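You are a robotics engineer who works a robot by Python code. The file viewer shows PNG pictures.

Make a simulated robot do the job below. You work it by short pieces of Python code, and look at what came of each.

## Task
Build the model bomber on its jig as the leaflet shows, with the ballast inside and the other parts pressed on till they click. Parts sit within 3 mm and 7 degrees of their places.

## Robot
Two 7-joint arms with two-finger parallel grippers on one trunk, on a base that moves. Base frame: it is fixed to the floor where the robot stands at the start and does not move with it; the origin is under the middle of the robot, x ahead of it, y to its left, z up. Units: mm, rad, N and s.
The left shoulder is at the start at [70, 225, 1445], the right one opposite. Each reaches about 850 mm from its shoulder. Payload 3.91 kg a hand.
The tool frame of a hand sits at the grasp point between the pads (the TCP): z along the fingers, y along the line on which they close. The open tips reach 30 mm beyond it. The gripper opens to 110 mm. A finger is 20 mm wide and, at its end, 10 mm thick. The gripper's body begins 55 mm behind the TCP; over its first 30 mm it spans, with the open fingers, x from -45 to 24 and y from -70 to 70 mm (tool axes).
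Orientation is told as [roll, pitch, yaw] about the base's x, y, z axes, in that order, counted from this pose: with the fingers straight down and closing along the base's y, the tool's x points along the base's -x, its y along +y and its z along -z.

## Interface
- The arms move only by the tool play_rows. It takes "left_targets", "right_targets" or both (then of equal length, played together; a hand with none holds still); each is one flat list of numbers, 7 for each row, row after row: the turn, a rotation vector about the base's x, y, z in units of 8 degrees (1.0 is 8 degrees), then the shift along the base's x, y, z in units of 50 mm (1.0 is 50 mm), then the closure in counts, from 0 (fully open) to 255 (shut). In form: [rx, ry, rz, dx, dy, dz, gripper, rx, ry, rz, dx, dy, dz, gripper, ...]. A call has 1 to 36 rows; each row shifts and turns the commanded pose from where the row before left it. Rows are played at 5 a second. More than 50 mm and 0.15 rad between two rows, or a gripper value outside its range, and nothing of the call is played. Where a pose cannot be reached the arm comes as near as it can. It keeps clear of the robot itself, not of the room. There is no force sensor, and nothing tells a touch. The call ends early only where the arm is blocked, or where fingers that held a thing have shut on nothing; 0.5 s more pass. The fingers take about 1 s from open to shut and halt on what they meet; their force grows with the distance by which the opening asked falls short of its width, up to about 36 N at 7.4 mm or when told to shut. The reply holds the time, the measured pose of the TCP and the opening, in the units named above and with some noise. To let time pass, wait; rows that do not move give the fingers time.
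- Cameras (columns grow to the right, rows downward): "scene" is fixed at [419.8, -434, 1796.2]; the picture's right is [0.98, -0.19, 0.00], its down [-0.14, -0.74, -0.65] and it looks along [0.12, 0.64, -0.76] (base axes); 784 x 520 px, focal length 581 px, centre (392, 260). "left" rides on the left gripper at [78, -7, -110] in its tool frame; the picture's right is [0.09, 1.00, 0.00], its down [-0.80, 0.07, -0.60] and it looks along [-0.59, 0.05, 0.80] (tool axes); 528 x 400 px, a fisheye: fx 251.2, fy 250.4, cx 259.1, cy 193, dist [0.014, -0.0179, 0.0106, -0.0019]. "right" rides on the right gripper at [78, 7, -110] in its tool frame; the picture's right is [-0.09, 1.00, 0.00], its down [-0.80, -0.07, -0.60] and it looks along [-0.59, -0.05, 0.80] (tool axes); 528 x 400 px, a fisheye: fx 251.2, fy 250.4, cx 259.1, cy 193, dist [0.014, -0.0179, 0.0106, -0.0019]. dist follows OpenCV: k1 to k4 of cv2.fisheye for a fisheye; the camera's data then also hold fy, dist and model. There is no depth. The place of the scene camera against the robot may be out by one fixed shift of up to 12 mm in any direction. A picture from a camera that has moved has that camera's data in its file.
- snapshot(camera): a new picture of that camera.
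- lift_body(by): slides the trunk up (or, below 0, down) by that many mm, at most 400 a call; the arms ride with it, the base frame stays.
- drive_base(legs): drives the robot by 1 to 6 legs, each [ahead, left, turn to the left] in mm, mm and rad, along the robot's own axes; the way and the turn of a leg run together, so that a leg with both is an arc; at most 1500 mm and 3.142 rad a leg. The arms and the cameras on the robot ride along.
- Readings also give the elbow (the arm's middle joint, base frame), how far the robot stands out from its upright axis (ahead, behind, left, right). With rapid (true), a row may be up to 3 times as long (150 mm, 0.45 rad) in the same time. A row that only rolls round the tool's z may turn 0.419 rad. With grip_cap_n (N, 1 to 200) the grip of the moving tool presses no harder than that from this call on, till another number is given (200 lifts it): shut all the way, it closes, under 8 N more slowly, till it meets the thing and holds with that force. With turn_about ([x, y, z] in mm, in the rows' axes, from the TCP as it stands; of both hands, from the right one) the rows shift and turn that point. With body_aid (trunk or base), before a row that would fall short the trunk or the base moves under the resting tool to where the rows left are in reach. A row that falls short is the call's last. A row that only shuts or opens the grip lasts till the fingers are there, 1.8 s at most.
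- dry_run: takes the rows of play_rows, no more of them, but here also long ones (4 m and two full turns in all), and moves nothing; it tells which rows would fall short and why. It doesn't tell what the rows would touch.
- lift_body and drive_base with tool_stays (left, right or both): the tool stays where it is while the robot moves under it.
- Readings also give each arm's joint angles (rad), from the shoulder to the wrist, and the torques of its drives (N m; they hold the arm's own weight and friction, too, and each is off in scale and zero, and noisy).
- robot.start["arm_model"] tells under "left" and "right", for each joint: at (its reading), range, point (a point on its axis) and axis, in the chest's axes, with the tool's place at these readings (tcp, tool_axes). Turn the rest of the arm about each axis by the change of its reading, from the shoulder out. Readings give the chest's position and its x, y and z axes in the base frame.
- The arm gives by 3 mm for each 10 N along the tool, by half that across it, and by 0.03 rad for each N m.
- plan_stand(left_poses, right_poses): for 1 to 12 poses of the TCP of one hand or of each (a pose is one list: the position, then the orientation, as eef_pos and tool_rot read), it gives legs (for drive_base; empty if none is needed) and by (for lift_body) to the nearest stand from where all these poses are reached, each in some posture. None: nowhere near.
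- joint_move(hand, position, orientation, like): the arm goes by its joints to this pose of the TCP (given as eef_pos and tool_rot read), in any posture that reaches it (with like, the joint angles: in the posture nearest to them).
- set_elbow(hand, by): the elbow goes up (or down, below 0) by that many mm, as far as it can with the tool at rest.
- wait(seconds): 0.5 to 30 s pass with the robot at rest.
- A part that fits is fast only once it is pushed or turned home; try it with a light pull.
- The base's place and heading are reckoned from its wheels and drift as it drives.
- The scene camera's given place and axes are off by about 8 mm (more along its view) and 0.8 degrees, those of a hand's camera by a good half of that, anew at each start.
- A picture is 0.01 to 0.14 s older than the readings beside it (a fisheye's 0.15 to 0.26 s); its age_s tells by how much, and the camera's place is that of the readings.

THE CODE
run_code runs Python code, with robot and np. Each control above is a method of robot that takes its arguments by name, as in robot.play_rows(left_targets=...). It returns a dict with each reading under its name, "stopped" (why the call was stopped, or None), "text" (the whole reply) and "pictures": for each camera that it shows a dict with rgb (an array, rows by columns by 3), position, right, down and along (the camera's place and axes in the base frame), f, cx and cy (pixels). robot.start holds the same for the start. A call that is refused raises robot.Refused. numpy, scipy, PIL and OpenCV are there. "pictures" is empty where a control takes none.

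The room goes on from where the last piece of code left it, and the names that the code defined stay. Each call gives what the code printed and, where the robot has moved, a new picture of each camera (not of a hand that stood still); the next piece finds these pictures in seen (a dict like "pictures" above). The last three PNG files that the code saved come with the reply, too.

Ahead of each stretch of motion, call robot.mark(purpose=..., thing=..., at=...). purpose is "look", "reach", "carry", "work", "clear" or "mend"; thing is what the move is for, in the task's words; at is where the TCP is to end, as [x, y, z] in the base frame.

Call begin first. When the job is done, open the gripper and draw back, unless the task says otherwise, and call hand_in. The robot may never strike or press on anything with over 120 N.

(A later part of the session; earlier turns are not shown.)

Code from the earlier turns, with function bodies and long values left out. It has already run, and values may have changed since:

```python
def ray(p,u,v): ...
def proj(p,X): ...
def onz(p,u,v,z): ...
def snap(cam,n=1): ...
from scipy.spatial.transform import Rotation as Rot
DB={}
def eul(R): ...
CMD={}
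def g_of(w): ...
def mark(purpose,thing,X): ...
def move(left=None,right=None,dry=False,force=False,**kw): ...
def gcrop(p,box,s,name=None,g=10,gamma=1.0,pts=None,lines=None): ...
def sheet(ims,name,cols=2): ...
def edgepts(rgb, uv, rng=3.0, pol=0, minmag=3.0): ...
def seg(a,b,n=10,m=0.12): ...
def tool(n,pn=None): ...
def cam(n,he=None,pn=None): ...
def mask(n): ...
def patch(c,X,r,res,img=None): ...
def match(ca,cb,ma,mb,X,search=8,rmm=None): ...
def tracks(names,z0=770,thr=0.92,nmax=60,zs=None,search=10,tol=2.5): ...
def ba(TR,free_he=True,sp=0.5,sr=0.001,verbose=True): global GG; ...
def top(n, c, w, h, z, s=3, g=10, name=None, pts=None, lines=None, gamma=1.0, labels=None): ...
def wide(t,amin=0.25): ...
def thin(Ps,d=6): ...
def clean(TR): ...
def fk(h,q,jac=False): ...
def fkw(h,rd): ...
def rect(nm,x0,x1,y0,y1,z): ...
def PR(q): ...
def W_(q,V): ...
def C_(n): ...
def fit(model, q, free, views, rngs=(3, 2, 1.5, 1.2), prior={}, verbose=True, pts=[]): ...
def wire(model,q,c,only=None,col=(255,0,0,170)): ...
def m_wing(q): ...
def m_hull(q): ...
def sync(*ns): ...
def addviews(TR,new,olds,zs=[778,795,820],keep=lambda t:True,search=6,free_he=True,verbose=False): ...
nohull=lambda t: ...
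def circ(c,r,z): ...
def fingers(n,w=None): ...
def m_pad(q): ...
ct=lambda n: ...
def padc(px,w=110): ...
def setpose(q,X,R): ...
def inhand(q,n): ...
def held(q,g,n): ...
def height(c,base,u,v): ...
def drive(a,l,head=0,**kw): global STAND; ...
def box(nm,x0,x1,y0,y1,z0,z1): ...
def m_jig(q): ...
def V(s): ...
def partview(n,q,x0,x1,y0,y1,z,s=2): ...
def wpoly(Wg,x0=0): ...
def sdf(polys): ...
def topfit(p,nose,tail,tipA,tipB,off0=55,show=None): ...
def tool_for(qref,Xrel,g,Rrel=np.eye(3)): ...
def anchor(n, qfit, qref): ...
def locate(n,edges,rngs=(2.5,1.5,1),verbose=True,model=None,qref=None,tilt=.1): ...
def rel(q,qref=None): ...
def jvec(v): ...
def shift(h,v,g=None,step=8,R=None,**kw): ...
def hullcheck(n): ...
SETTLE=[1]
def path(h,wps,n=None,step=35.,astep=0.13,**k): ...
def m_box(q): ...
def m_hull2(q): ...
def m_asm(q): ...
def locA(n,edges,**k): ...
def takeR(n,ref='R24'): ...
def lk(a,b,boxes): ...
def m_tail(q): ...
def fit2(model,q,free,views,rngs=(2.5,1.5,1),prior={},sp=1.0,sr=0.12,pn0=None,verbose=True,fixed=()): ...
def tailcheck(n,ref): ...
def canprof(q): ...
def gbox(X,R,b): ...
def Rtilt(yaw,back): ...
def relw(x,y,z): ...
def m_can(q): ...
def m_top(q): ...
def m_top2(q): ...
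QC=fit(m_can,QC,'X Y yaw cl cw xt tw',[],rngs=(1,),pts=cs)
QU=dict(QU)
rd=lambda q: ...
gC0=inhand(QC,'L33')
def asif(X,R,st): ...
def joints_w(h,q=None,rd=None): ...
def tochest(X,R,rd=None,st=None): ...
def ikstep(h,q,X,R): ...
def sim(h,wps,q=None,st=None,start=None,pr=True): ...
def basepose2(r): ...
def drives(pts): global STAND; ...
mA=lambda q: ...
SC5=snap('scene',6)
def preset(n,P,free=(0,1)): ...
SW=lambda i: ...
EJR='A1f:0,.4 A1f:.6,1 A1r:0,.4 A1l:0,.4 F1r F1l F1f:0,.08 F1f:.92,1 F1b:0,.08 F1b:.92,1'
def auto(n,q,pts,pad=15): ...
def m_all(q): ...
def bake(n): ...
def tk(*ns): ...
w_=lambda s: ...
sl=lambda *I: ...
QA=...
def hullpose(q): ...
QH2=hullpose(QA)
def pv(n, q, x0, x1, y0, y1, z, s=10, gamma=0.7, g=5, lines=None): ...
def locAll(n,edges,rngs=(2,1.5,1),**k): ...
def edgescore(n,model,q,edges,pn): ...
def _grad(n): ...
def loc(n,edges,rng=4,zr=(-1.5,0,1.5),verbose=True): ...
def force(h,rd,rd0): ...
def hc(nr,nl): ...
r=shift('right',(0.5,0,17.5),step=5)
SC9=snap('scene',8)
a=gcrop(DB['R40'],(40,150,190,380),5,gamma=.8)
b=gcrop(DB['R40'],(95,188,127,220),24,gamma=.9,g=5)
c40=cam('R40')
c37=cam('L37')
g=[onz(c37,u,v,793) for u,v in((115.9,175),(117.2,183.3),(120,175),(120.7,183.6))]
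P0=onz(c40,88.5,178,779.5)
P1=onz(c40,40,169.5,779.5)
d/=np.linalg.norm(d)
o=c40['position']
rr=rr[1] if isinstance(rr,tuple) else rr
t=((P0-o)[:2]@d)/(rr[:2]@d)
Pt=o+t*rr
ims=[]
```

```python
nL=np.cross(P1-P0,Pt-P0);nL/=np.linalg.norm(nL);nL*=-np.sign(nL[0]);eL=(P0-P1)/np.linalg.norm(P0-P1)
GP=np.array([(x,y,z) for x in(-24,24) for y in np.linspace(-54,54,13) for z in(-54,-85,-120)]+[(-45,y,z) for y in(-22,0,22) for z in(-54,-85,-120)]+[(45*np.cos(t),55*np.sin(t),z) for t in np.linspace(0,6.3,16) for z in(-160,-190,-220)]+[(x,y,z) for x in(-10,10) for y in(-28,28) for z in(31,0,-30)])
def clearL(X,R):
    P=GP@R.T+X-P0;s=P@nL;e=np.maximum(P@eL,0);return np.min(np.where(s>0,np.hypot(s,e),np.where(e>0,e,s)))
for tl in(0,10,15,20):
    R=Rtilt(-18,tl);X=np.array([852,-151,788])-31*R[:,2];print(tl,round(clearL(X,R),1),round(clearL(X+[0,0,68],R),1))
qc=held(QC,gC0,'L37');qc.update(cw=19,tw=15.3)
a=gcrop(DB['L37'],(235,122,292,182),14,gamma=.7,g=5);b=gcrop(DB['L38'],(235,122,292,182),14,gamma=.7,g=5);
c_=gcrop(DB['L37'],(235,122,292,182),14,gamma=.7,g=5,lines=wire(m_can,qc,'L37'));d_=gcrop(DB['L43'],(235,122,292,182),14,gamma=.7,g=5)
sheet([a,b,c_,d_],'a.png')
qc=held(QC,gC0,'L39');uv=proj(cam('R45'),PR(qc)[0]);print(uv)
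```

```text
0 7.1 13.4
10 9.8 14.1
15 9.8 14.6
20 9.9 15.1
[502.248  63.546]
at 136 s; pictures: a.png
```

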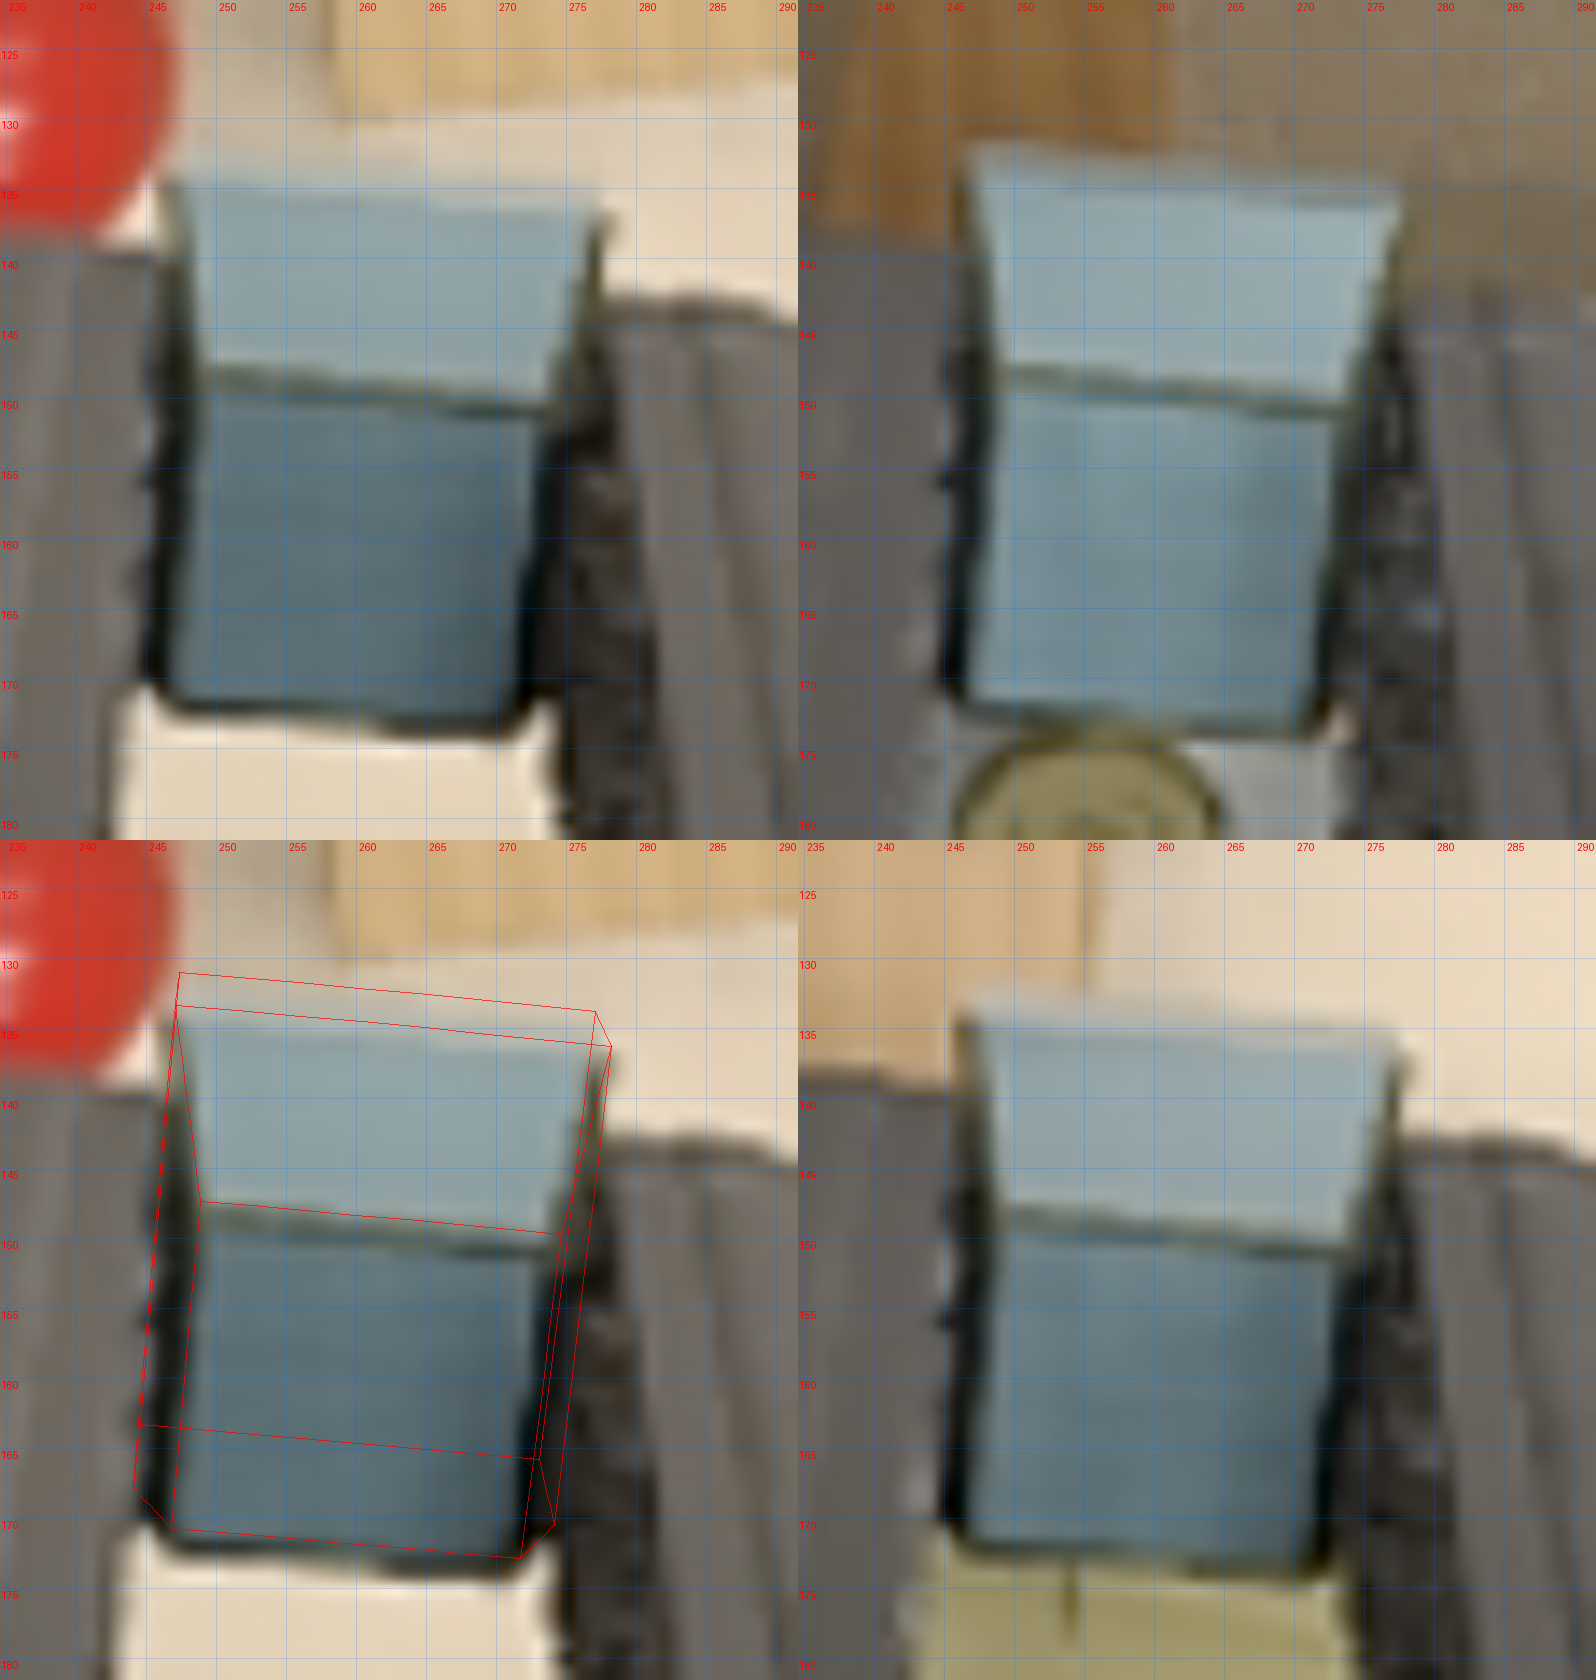

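```python
for n in('L37','L38','L43'):
    DB[n+'h']=dict(DB[n]);DB[n+'h']['tool']=(np.zeros(3),Rtilt(0,-12))
qc=held(QC,(gC0[0]+[-.8,0,0],gC0[1]),'L37h');qc.update(cw=19,tw=15.3,roll=0,pitch=0,yaw=0)
qc=fit(m_can,qc,'X Y cl cw',[('L37h','Tb Vfr Vfl'),('L38h','Bf Vfr Vfl'),('L43h','Tb Bf:.4,1 Vfl')],rngs=(1.2,1),pts=[('L38h',lambda q:(-q['cl']/2,-q['cw']/2,0),246.6,131.7),('L38h',lambda q:(-q['cl']/2,q['cw']/2,0),277.5,134.7)])
gC=inhand(qc,'L37h');QC2=qc
QH3=setpose(QH2,PR(QH2)[0]+jvec((0.4,0,0)),PR(QH2)[1]);XC=(QU['c0']+QU['c1'])/2;print('recess x',XC,'turret x',QU['tx'])
XL,RL=tool_for(QH3,(XC,0,10+7+12),gC);print(XL,eul(RL))
XT=np.array([852,-151,779.5]);RT_=Rtilt(-18,15);XR=XT+[0,0,9+68]-31*RT_[:,2]
c=CMD['right'][0].copy();R0_=CMD['right'][1]
WR=[(c+[0,0,22],R0_),(c+[15,-70,36],Rtilt(-4,2)),(XR,RT_)]
sim('right',WR);sim('left',[(XL,RL)])
```

```text
X=-6.79(0.05) Y=0.23(0.07) cl=22.69(0.09) cw=19.00(0.15)
  rms 0.22 off: []
  pts [[0.7, 0.1], [-0.6, 0.0]]
in hand: origin [-0.93  0.23 37.03] rpy [  0. -12.   0.]
recess x -38.5 turret x -15.915518083213335
[586.018 409.815 899.682] [ 0.359 12.136 -1.624]
[642. 408. 893.] [ 0.03 -0.03 -0.55  1.41 -0.05 -1.46  0.85] err 0.000 elbow(rel) [  94. -207. -298.] j5(rel) [ 334.  -61. -351.]
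[657. 338. 907.] [-0.08  0.07 -0.41  1.59 -0.08 -1.47  0.8 ] err 0.000 elbow(rel) [  62. -237. -300.] j5(rel) [ 321. -123. -340.]
[ 844. -149.  886.] [ 0.33  0.47  0.56  0.72 -0.39 -0.96  0.22] err 0.000 elbow(rel) [ 169. -371. -242.] j5(rel) [ 359. -557. -346.]
[586. 410. 900.] [ 0.01 -0.09 -0.61  1.4   0.08 -1.66  0.28] err 0.000 elbow(rel) [  86.  188. -297.] j5(rel) [ 314.   23. -348.]
at 136 s; pictures: none, as the robot has not moved
```

```python
SETTLE[0]=0
r=shift('right',(-0.3,0,-6),step=3)
mark('clear','upper hull',CMD['right'][0]+[0,0,28])
r=move(right=[(None,None,g_of(48))])
tk('R46');takeR('L44','L39')
lk('L41','L44',dict(s2=(130,146,146,166),s3=(182,156,198,176),s0=(30,150,46,176),nose=(155,100,196,118),win=(92,92,102,112),rec=(76,133,98,184)))
```

```text
4 rows: every row is in reach
right t=137.3 cmd [641.7 408.4 864.8] [ 0.29  0.5  -1.82] | read [639.4 405.3 869.2] w 31.9
   q [0.033, -0.016, -0.562, 1.347, -0.044, -1.382, 0.852] tau [6.17, -4.55, 0.71, 9.09, 0.17, 0.3, 0.05] elb [ 392.  156. 1145.] trunk 0.0
EXTRA ["right joints allow a turn about the tool's z of: [1.222, -6.283]"]
1 rows: every row is in reach
right t=138.3 cmd [641.7 408.4 864.8] [ 0.29  0.5  -1.82] | read [639.5 404.7 867.4] w 48.1
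   q [0.035, -0.016, -0.562, 1.344, -0.044, -1.379, 0.852] tau [5.52, -4.33, 0.52, 10.45, 0.11, -0.09, 0.05] elb [ 392.  156. 1145.] trunk 0.0
EXTRA ["right joints allow a turn about the tool's z of: [1.222, -6.283]"]
s2 [-0.13 -1.02] | s3 [-0.1  -0.85] | s0 [-0.27 -0.73] | nose [-0.29 -0.89] | win [-0.03 -1.05] | rec [-0.27 -0.92] |
at 138 s; pictures: scene, right
```

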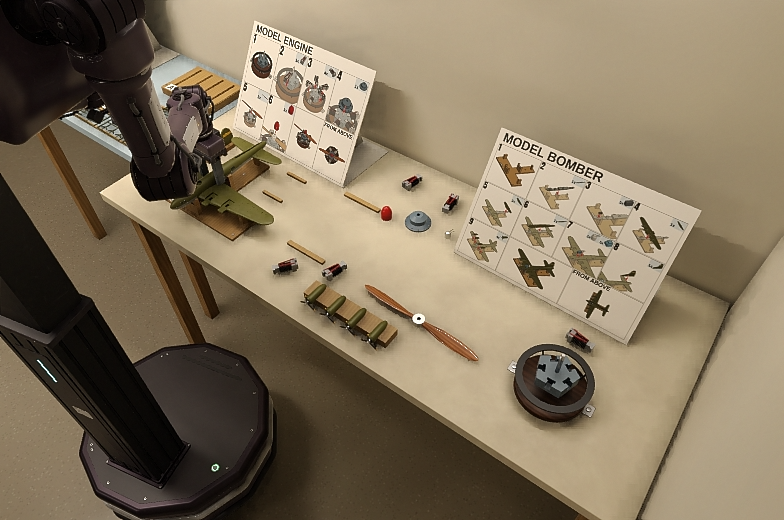

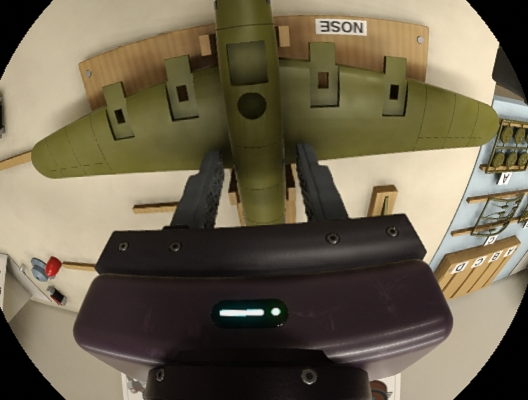

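```python
sync('L39')
XL,RL=tool_for(QH3,(XC+2,0,10+7+8),gC);print(XL,eul(RL))
c=CMD['right'][0].copy();R0_=CMD['right'][1]
mark('carry','canopy',tool_for(QH3,(XC,0,10),gC)[0])
SETTLE[0]=3
r=move(right=[(c+[0,0,42],None,None),(c+[25,-80,50],Rtilt(-4,2),None),(XR,RT_,g_of(28))],left=[(XL+[0,25,5],RL,None),(XL,RL,None)],step=35)
tk('R47','L45')
VL=EJR.replace('A1f:0,.4 A1f:.6,1','A1f:0,.38 A1f:.62,1').split(' F1r')[0]+' '+sl(0,1,2,3)+' wT0f wT1f wT2f wT3f wT0r:0,.3 wT1r:0,.25 wT2l:0,.25 wT3l:0,.3'
loc('L45',VL)
qc=held(QC2,gC,'L45');print('canopy rel',rel(qc,QH2))
QU2=setpose(QU,PR(QH2)[0]+[0,0,0.6],PR(QH2)[1])
gcrop(DB['L45'],(80,20,440,230),4.4,'a.png',gamma=.7,g=20,lines=wire(m_all,QA,'L45',col=(255,0,0,70)))
gcrop(DB['L45'],(220,100,305,200),12,'b.png',gamma=.6,g=10,lines=wire(m_top2,QU2,'L45',col=(255,0,0,110)))
```

```text
sync left [ 1.5  -0.19 -1.08] [-0.09  0.09 -0.5 ]
[588.008 409.781 895.677] [ 0.359 12.136 -1.624]
20 rows: every row is in reach
left t=143.8 cmd [588.  409.8 895.7] [ 0.36 12.14 -1.62] | read [583.3 407.9 895.8] w 17.6
   q [-0.01, -0.075, -0.616, 1.414, 0.087, -1.646, 0.29] tau [6.07, -6.39, -0.97, 8.47, -0.08, -0.3, -0.08] elb [ 288.  542. 1146.] trunk 0.0
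right t=143.8 cmd [ 844.4 -148.5  886.4] [  0. -15. -18.] | read [ 844.1 -151.1  886.3] w 27.9
   q [0.302, 0.463, 0.578, 0.761, -0.412, -0.963, 0.234] tau [7.44, 11.12, 2.33, 10.01, 0.2, 0.08, 0.05] elb [ 496.   15. 1195.] trunk 0.0
EXTRA ["left joints allow a turn about the tool's z of: [2.793, -1.92]", "right joints allow a turn about the tool's z of: [5.585, -5.585]"]
hx=-60.16(1.00)
  rms 0.33 off: [('L45', 'wT0f', -0.85), ('L45', 'wT3f', 0.46)]
   L45 [-0.06 -1.22 -1.2 ] [ 0.17 -0.08 -0.08]
canopy rel (array([-37.67,   1.57,  24.42]), array([ 0.04,  0.  , -0.07]))
at 144 s; pictures: scene, right, left, a.png, b.png
```

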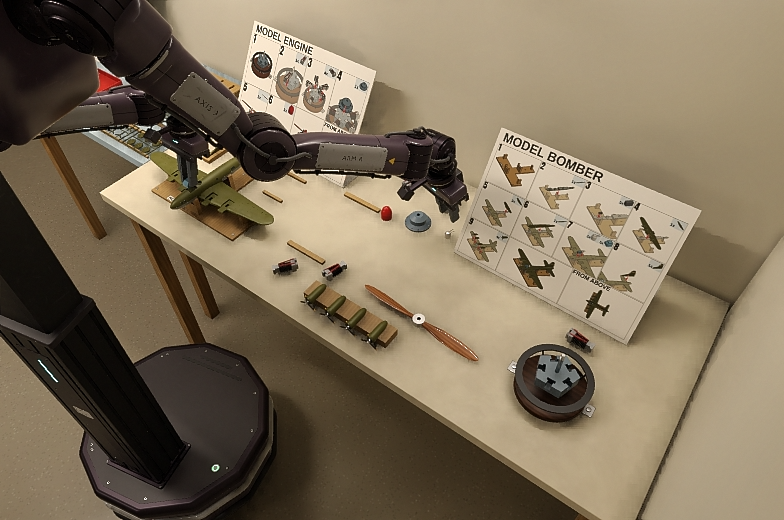

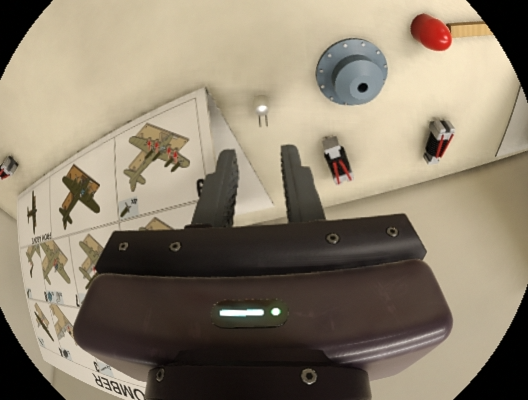

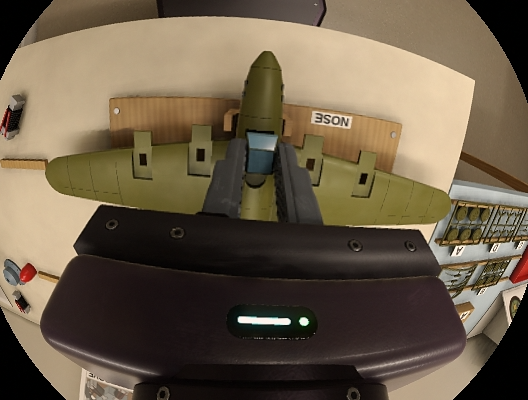

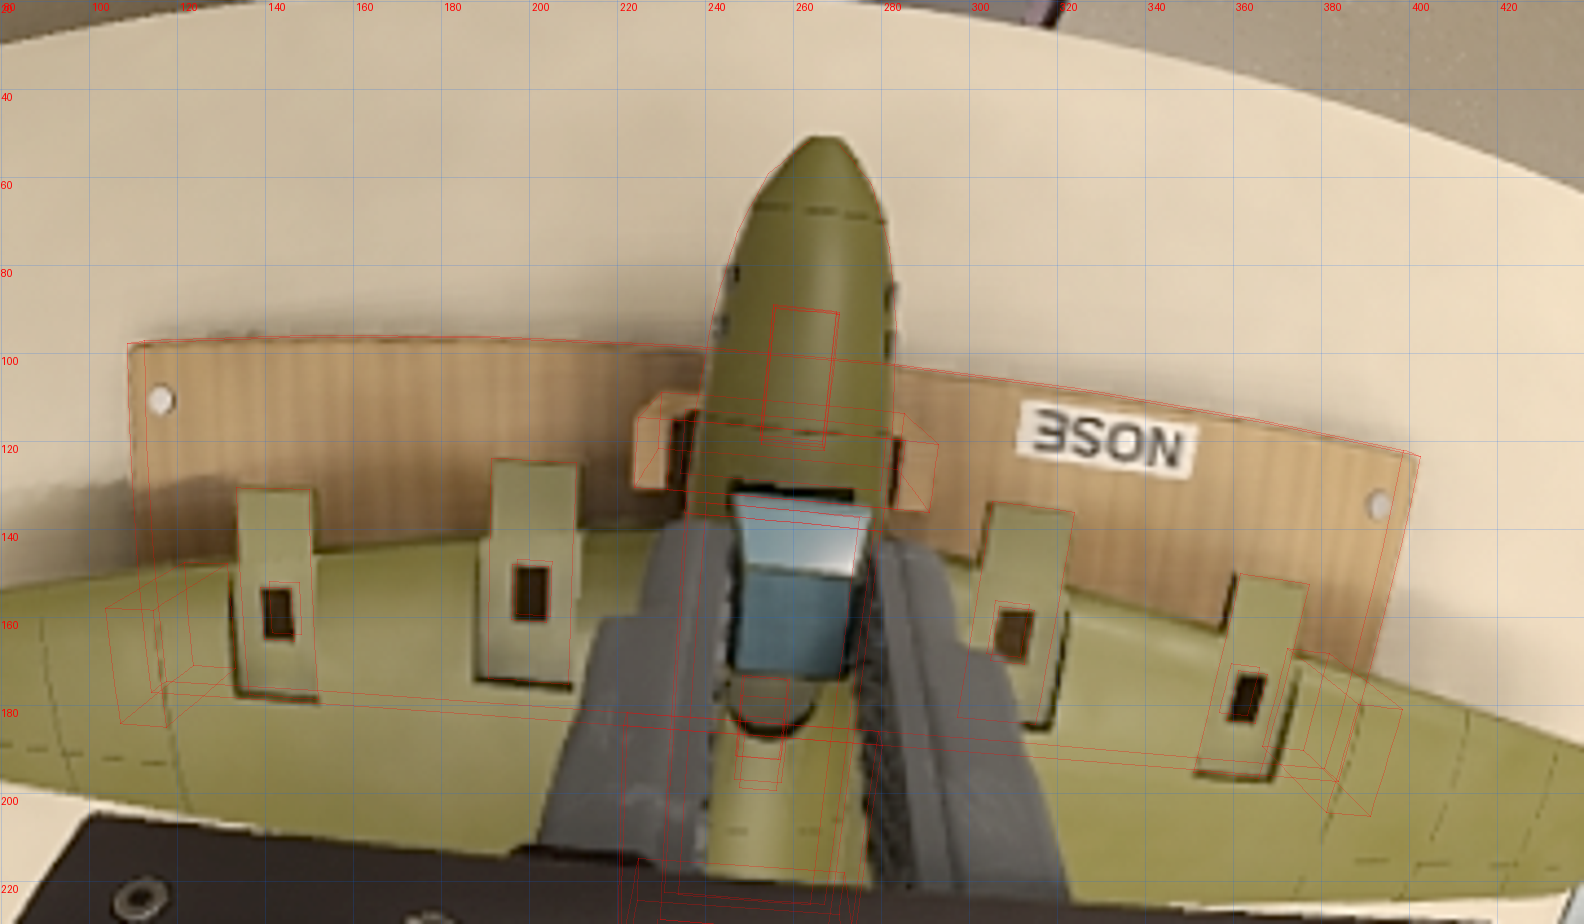

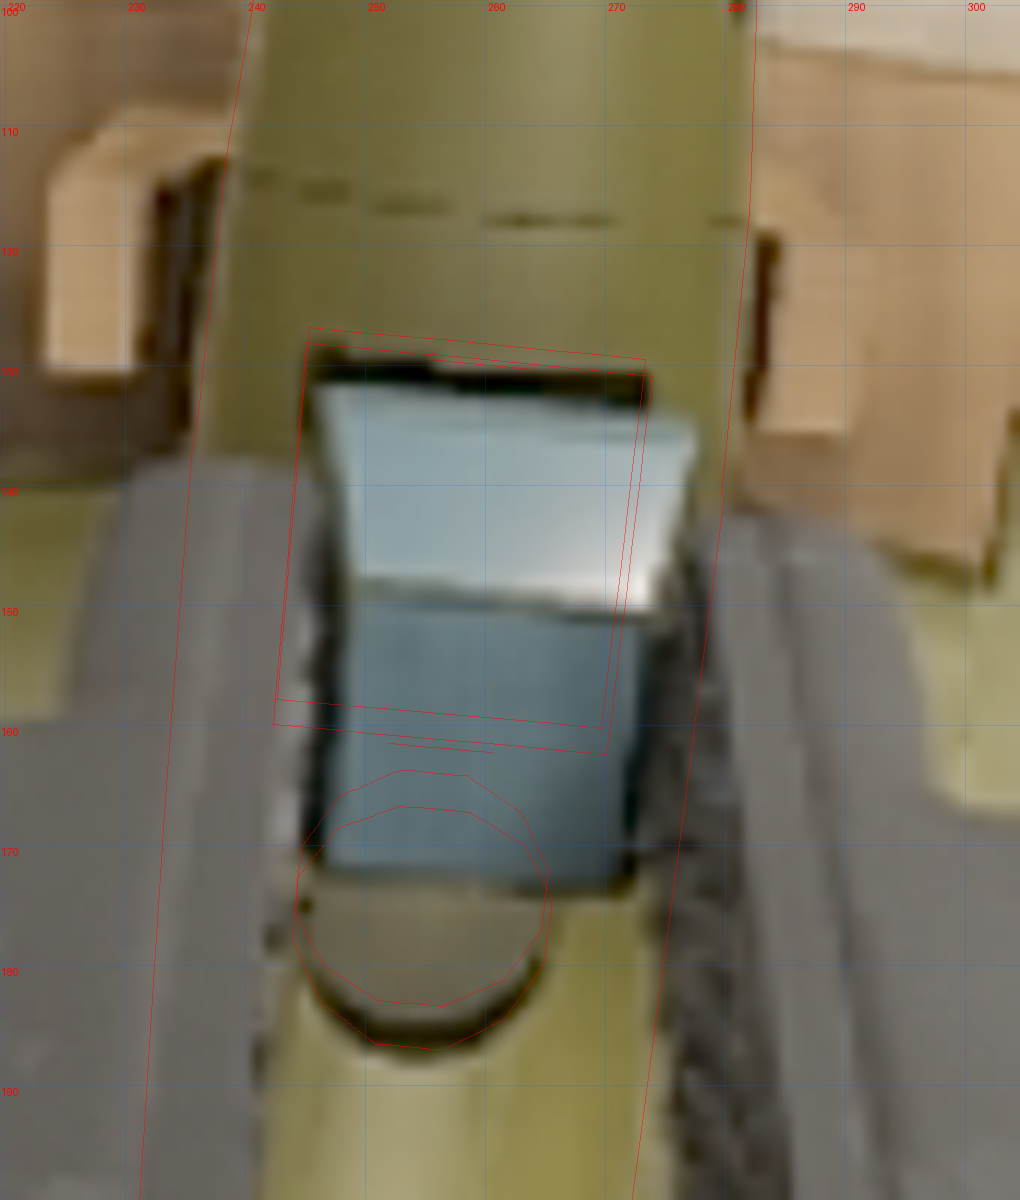

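```python
qu=fit(m_top2,QU2,'X Y yaw',[('L45','O1r O1l O2r O2l O3r:.5,1 O3l:.5,1 O4r O4l Ef T0 T11 T1 T10')],rngs=(1.2,1));print(rel(qu,QH2))
print('canopy rel upper',rel(qc,qu))
c=CMD['left'][0].copy()
r=move(left=[(c+jvec((-0.6,-1.5,-5)),None,None)],step=4)
tk('L46');loc('L46',VL)
qc=held(QC2,gC,'L46');print('canopy rel',rel(qc,QH2))
gcrop(DB['L46'],(220,100,305,200),12,'b.png',gamma=.6,g=10,lines=wire(m_top2,QU2,'L46',col=(255,0,0,110)))
```

```text
X=617.34(0.11) Y=408.76(0.18) yaw=-2.29(0.16)
  rms 0.46 off: [('L45', 'O1r', -0.66), ('L45', 'O1l', 0.48), ('L45', 'O3r', -0.42), ('L45', 'O4l', 0.8), ('L45', 'T0', -0.68), ('L45', 'T10', 0.36)]
(array([ 0.18, -0.76,  0.61]), array([ 0.  , -0.  , -0.59]))
canopy rel upper (array([-37.87,   1.94,  23.82]), array([0.04, 0.01, 0.52]))
3 rows: every row is in reach
left t=145.0 cmd [587.4 408.3 890.7] [ 0.36 12.14 -1.62] | read [582.1 406.9 891.2] w 17.6
   q [-0.009, -0.079, -0.618, 1.4, 0.089, -1.634, 0.291] tau [5.88, -6.62, -0.89, 8.82, -0.12, -0.29, -0.1] elb [ 292.  540. 1147.] trunk 0.0
EXTRA ["left joints allow a turn about the tool's z of: [4.712, -1.745]"]
hx=-60.16(1.00)
  rms 0.37 off: [('L46', 'wE0b', -0.52), ('L46', 'wE3b', -0.6), ('L46', 'wT0f', 0.68), ('L46', 'wT1f', 0.59), ('L46', 'wT3f', 0.5), ('L46', 'wT2l', -0.5)]
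   L46 [-0.95 -1.57 -1.27] [ 0.09  0.06 -0.  ]
canopy rel (array([-38.61,   0.94,  20.1 ]), array([ 0.02, -0.01, -0.04]))
at 145 s; pictures: scene, left, b.png
```

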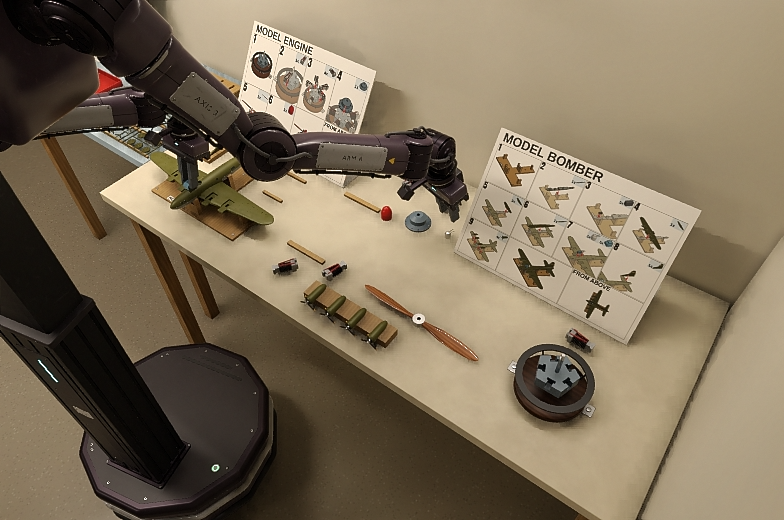

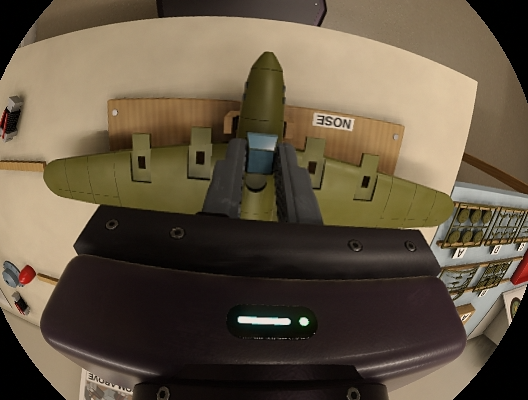

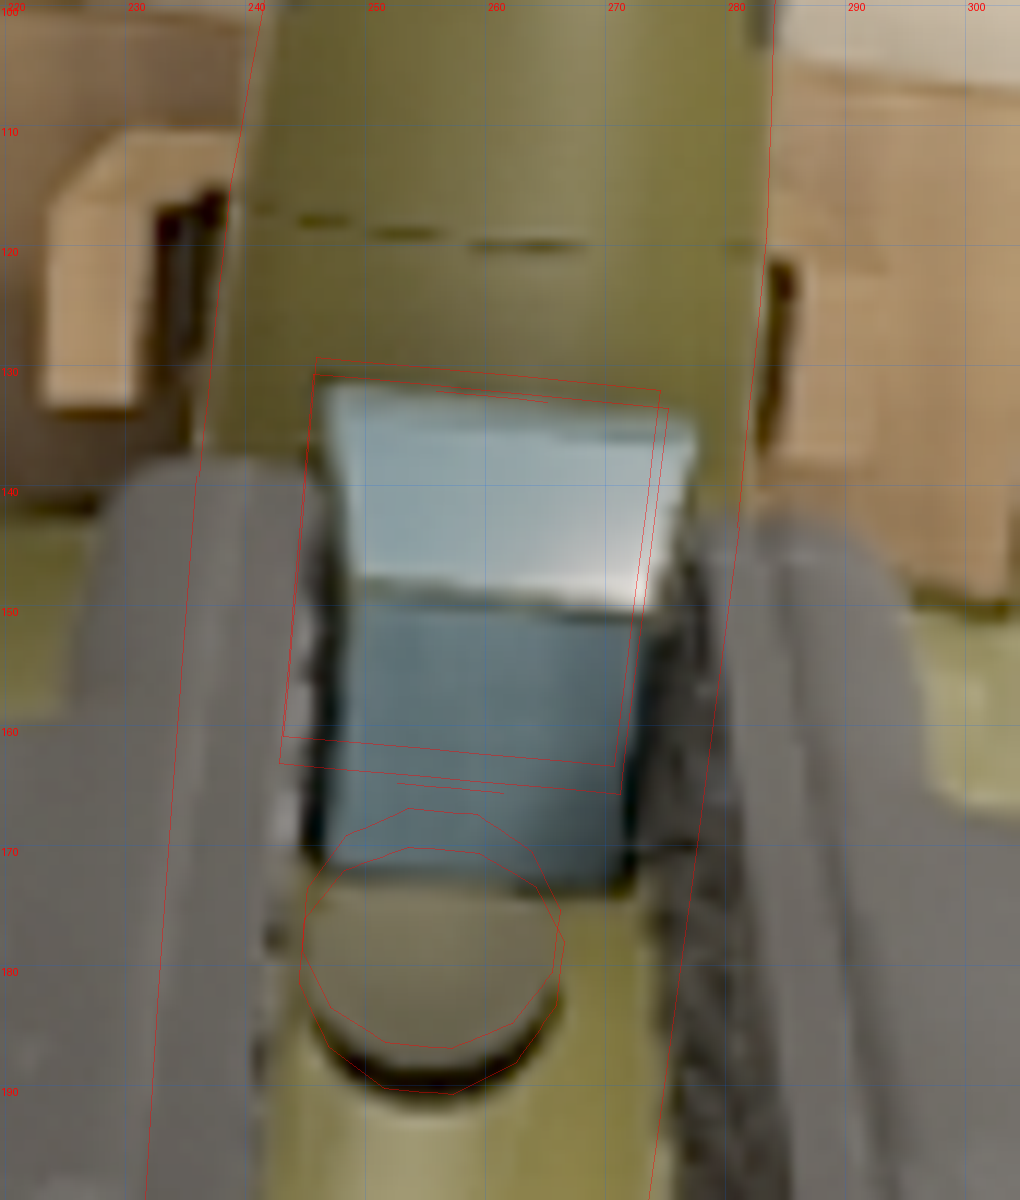

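```python
c=CMD['left'][0].copy()
r=move(left=[(c+jvec((0.5,-1.15,-1)),None,None),(c+jvec((0.55,-1.15,-8)),None,None)],step=2)
print('F',force('left',r,DB['L46']['read']))
tk('L47');loc('L47',VL)
qc=held(QC2,gC,'L47');print('canopy rel',rel(qc,QH2));lk('L46','L47',dict(can=(251,139,273,170)))
gcrop(DB['L47'],(220,100,305,200),12,'b.png',gamma=.6,g=10,lines=wire(m_top2,QU2,'L47',col=(255,0,0,80)))
```

```text
6 rows: every row is in reach
left t=146.9 cmd [587.9 407.1 882.7] [ 0.36 12.14 -1.62] | read [582.  407.2 884.3] w 17.6
   q [-0.005, -0.082, -0.616, 1.372, 0.087, -1.611, 0.291] tau [5.96, -6.28, -1.18, 8.3, -0.04, -0.43, -0.12] elb [ 291.  542. 1147.] trunk 0.0
EXTRA ["left joints allow a turn about the tool's z of: [4.712, -1.396]"]
F [ 0.2  0.1 -1.1]
hx=-60.16(1.00)
  rms 0.33 off: [('L47', 'wT0f', -0.92), ('L47', 'wT1f', 0.69)]
   L47 [ 0.66 -1.88 -1.21] [0.21 0.23 0.06]
canopy rel (array([-37.74,   0.38,  12.65]), array([0.03, 0.32, 0.07]))
can [ 0.   -0.01] |
at 147 s; pictures: scene, left, b.png
```

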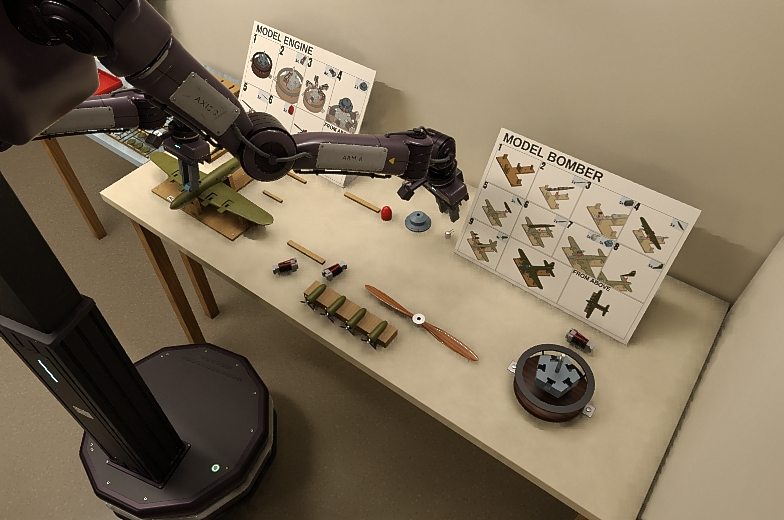

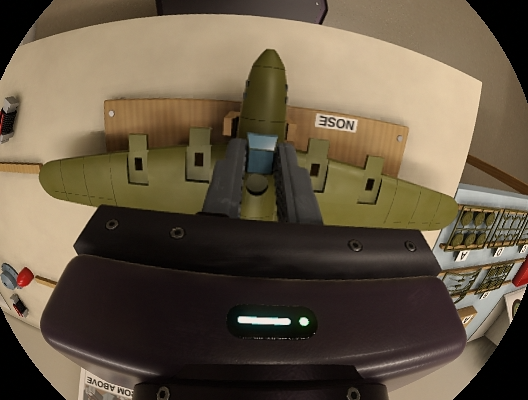

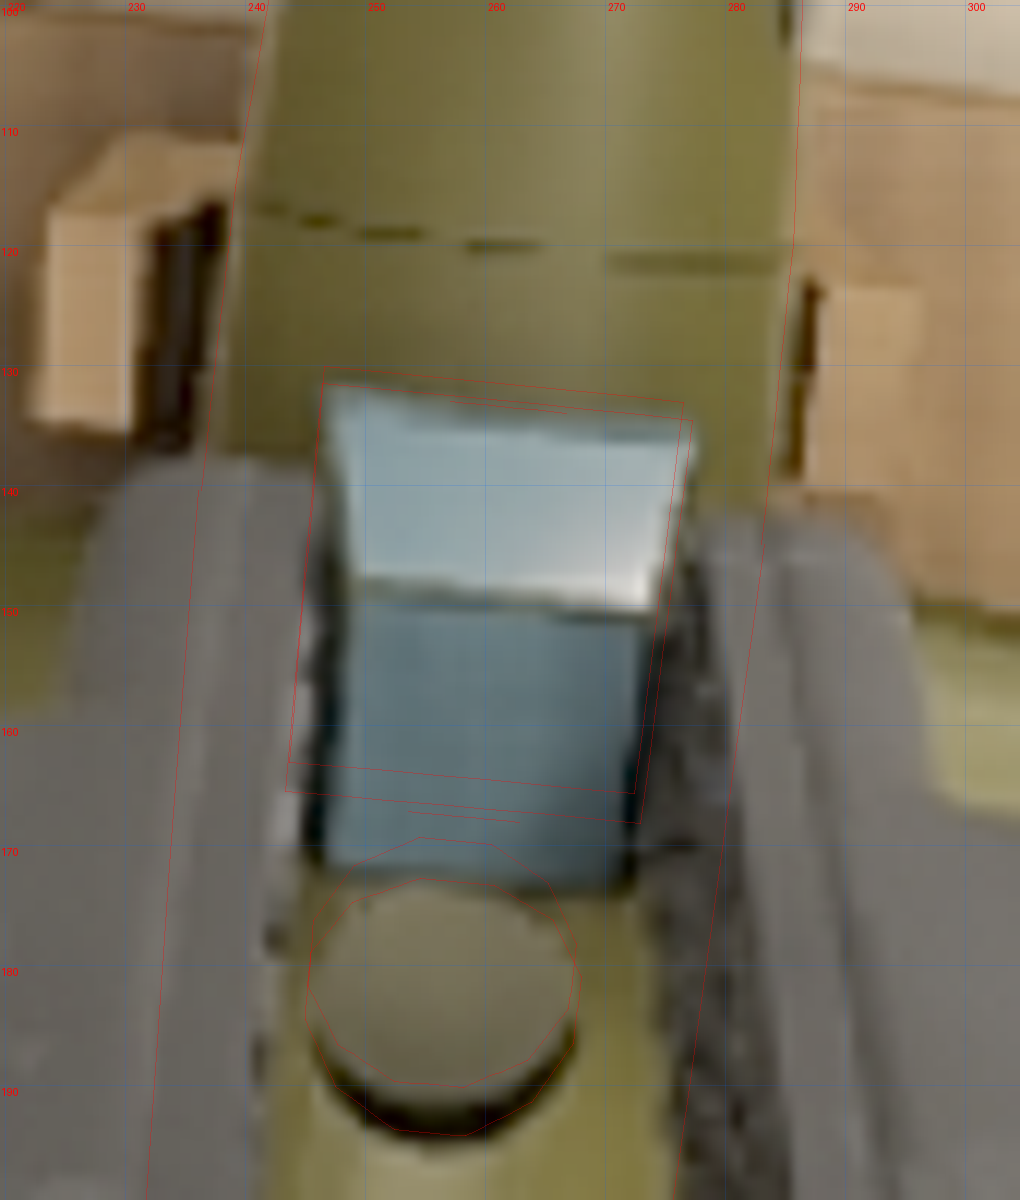

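```python
mark('work','canopy',CMD['left'][0]-[0,0,2])
r=shift('left',(-0.6,0,-12),step=3)
print('F',force('left',r,DB['L46']['read']))
tk('L48');loc('L48',VL)
qc=held(QC2,gC,'L48');print('canopy rel',rel(qc,QH2));lk('L47','L48',dict(can=(251,139,273,170),hole=(244,182,270,200)))
a=gcrop(DB['L47'],(230,110,295,200),12,gamma=.6,g=10);b=gcrop(DB['L48'],(230,110,295,200),12,gamma=.6,g=10);sheet([a,b],'b.png')
```

```text
6 rows: every row is in reach
left t=148.8 cmd [587.3 407.1 870.7] [ 0.36 12.14 -1.62] | read [581.7 405.3 880.2] w 17.6
   q [0.007, -0.091, -0.616, 1.342, 0.087, -1.599, 0.291] tau [3.29, -5.0, -0.71, 3.29, -0.11, 2.02, -0.15] elb [ 298.  540. 1145.] trunk 0.0
EXTRA ["left joints allow a turn about the tool's z of: [5.934, -1.047]"]
F [  8.   -5.  -24.4]
hx=-60.16(1.00)
  rms 0.31 off: [('L48', 'wT0f', -0.75), ('L48', 'wT2f', 0.48), ('L48', 'wT3f', 0.84)]
   L48 [-0.81 -1.17 -0.11] [ 0.09  0.1  -0.04]
canopy rel (array([-37.72,   0.24,   9.21]), array([ 0.1 ,  0.01, -0.05]))
can [0.01 0.01] | hole [0.35 1.52] |
at 149 s; pictures: scene, left, b.png
```

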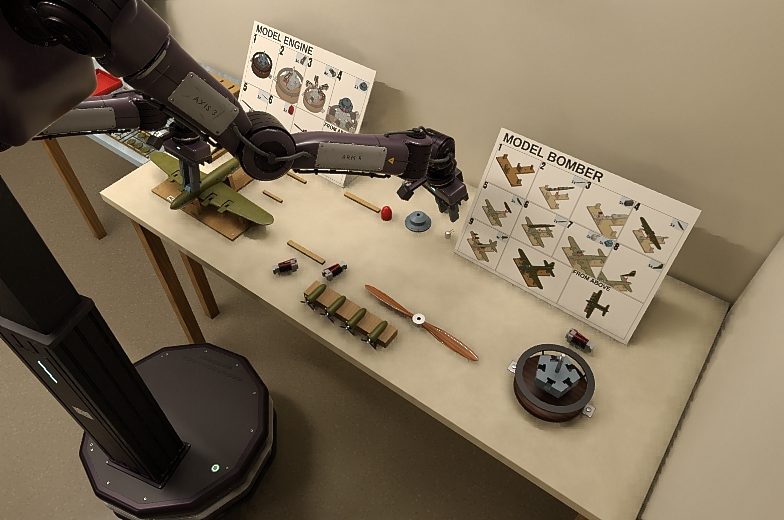

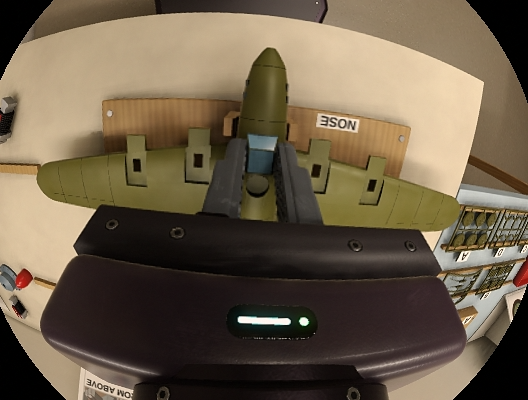

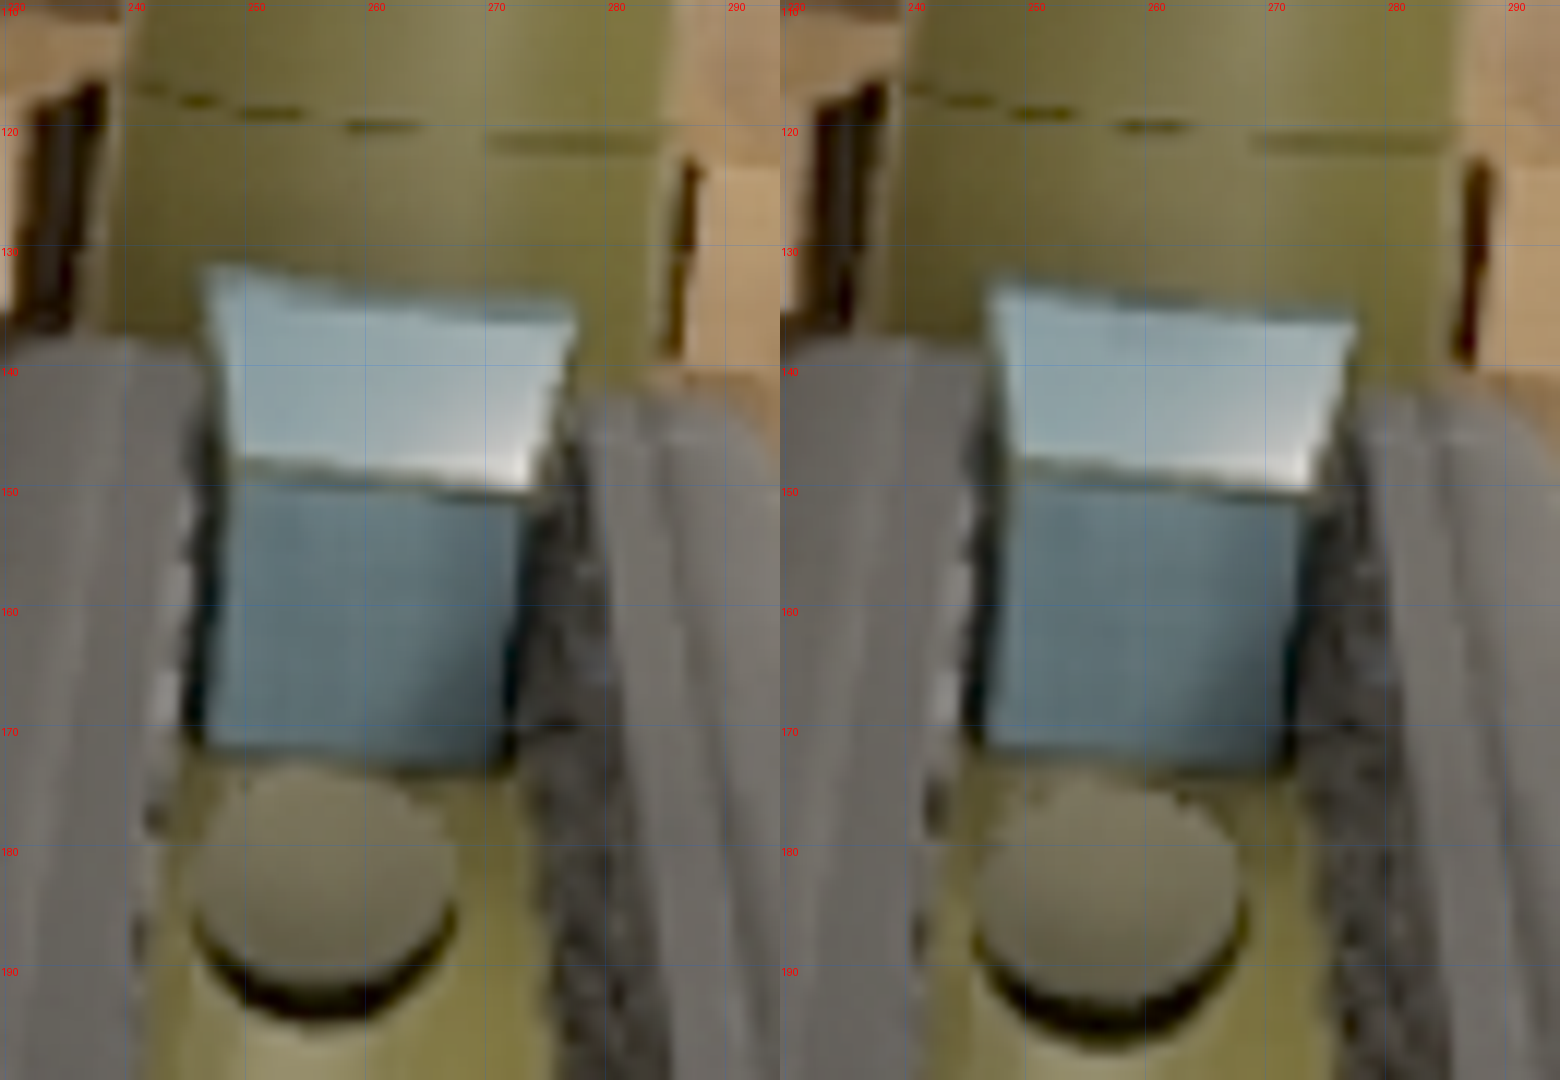

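```python
r=shift('left',(0.5,0,12),step=4)
print('F',force('left',r,DB['L46']['read']))
tk('L49');loc('L49',sl(0,1,2,3)+' wT0f wT1f wT2f wT3f')
qc=held(QC2,gC,'L49');print('canopy rel',rel(qc,QH2));lk('L48','L49',dict(can=(251,139,273,170),hole=(244,182,270,200),s0=(126,154,146,178),s3=(362,174,382,196),nose=(252,42,288,70),pl=(98,94,120,122),pr=(394,120,414,146)))
```

```text
5 rows: every row is in reach
left t=150.5 cmd [587.8 407.1 882.7] [ 0.36 12.14 -1.62] | read [581.8 404.4 883.6] w 17.6
   q [-0.002, -0.086, -0.618, 1.367, 0.089, -1.611, 0.293] tau [6.26, -6.74, -0.98, 8.28, -0.07, -0.37, -0.13] elb [ 293.  540. 1147.] trunk 0.0
EXTRA ["left joints allow a turn about the tool's z of: [4.712, -1.396]"]
F [ 1.  -0.5 -1.5]
hx=-60.16(1.00)
  rms 0.35 off: [('L49', 'wT0f', 0.57), ('L49', 'wT1f', 0.51), ('L49', 'wT3f', 0.72)]
   L49 [-0.4  -1.24 -1.85] [ 0.2   0.09 -0.17]
canopy rel (array([-37.63,  -0.19,  12.68]), array([ 0.02,  0.19, -0.21]))
can [0.01 0.  ] | hole [ 0.41 -1.64] | s0 [ 2.51 -0.41] | s3 [-1.25 -1.44] | nose [-0.02  1.31] | pl [ 3.09 -0.69] | pr [-0.7  -0.59] |
at 151 s; pictures: scene, left
```

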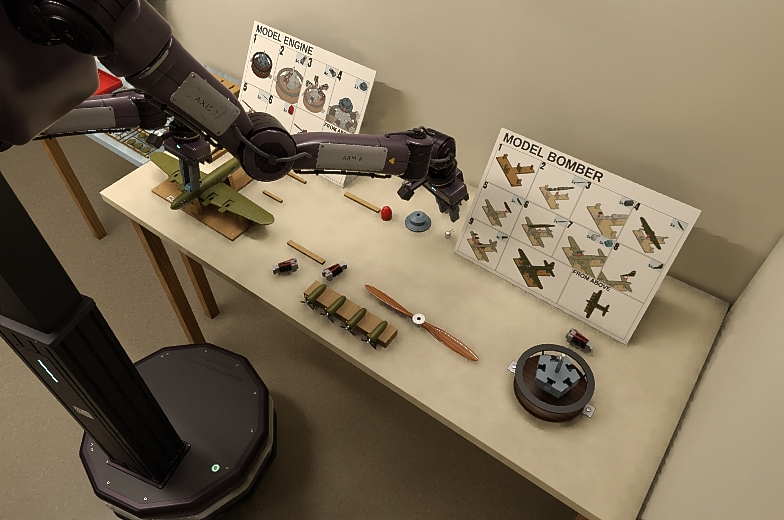

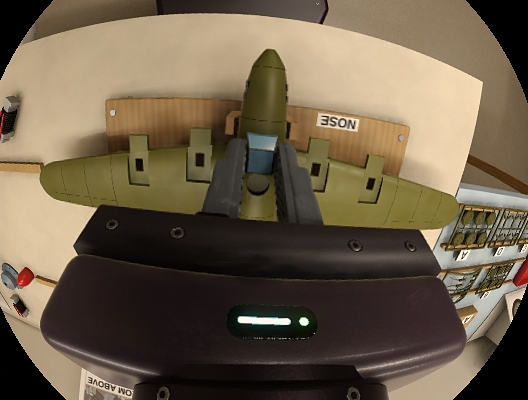

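```python
mark('mend','canopy',CMD['left'][0])
SETTLE[0]=0
r=shift('left',(-0.2,0.2,-3.6),step=3)
r=move(left=[(None,None,g_of(25))])
X,R=CMD['left'][:2];tip=X+31.8*R[:,2];Rn=R@Rot.from_euler('y',-12,degrees=True).as_matrix();print(eul(R),eul(Rn))
assert abs(eul(Rn)[1])<1
SETTLE[0]=3
Rm=R@Rot.from_euler('y',-3,degrees=True).as_matrix()
r=move(left=[(tip+[-.2,0,.8]-31.8*Rm[:,2],Rm,None),(tip+[-.3,0,0.9]-31.8*Rn[:,2],Rn,None)],astep=0.09)
tk('L50');loc('L50',VL.replace('wE2r ',''))
def tiprel(n,zt=31.8):
    X,R=tool(n);Xr,Rr=PR(QH2);return (Rr.T@(X+zt*R[:,2]-Xr)).round(2),eul(Rr.T@R).round(2)
print(tiprel('L48'),tiprel('L50'))
qc=setpose(QC2,W_(QH2,[(-38,0,9.2)])[0],PR(QH2)[1])
gcrop(DB['L50'],(220,100,305,200),12,'b.png',gamma=.6,g=10,lines=wire(m_top2,QU2,'L50',col=(255,0,0,60))+wire(m_can,qc,'L50',col=(0,255,255,90)))
```

```text
3 rows: every row is in reach
left t=151.4 cmd [587.6 407.3 879.1] [ 0.36 12.14 -1.62] | read [582.5 405.6 881.9] w 17.6
   q [-0.003, -0.086, -0.618, 1.36, 0.089, -1.602, 0.293] tau [4.76, -6.01, -1.46, 8.26, -0.04, -0.27, -0.08] elb [ 293.  540. 1147.] trunk 0.0
EXTRA ["left joints allow a turn about the tool's z of: [5.934, -1.222]"]
1 rows: every row is in reach
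left t=152.2 cmd [587.6 407.3 879.1] [ 0.36 12.14 -1.62] | read [581.1 405.4 880.4] w 24.7
   q [-0.003, -0.084, -0.618, 1.358, 0.089, -1.6, 0.293] tau [5.98, -7.25, -1.42, 8.55, -0.01, -0.22, -0.08] elb [ 293.  539. 1146.] trunk 0.0
EXTRA ["left joints allow a turn about the tool's z of: [5.934, -1.222]"]
[ 0.359 12.136 -1.624] [ 0.351  0.136 -1.699]
4 rows: every row is in reach
left t=153.7 cmd [580.7 407.5 880.7] [ 0.35  0.14 -1.7 ] | read [574.3 405.3 883.1] w 24.7
   q [-0.08, 0.051, -0.738, 1.522, 0.14, -1.426, 0.358] tau [4.27, -5.86, -0.29, 8.99, -0.08, -0.1, -0.18] elb [ 261.  572. 1142.] trunk 0.0
EXTRA ["left joints allow a turn about the tool's z of: [5.934, -1.571]"]
hx=-60.16(1.00)
  rms 0.37 off: [('L50', 'A1f', 0.67), ('L50', 'A1r', 0.51), ('L50', 'A1l', 0.49), ('L50', 'wE3b', 0.5), ('L50', 'wT1f', -0.56)]
   L50 [ 0.07  0.02 -2.47] [-0.06 -0.28 -0.24]
(array([-37.54,  -0.  ,  14.52]), array([ 0.1 , 12.01, -0.03])) (array([-38.57,  -0.45,  15.38]), array([-0.15, -0.27, -0.19]))
at 154 s; pictures: scene, left, b.png
```

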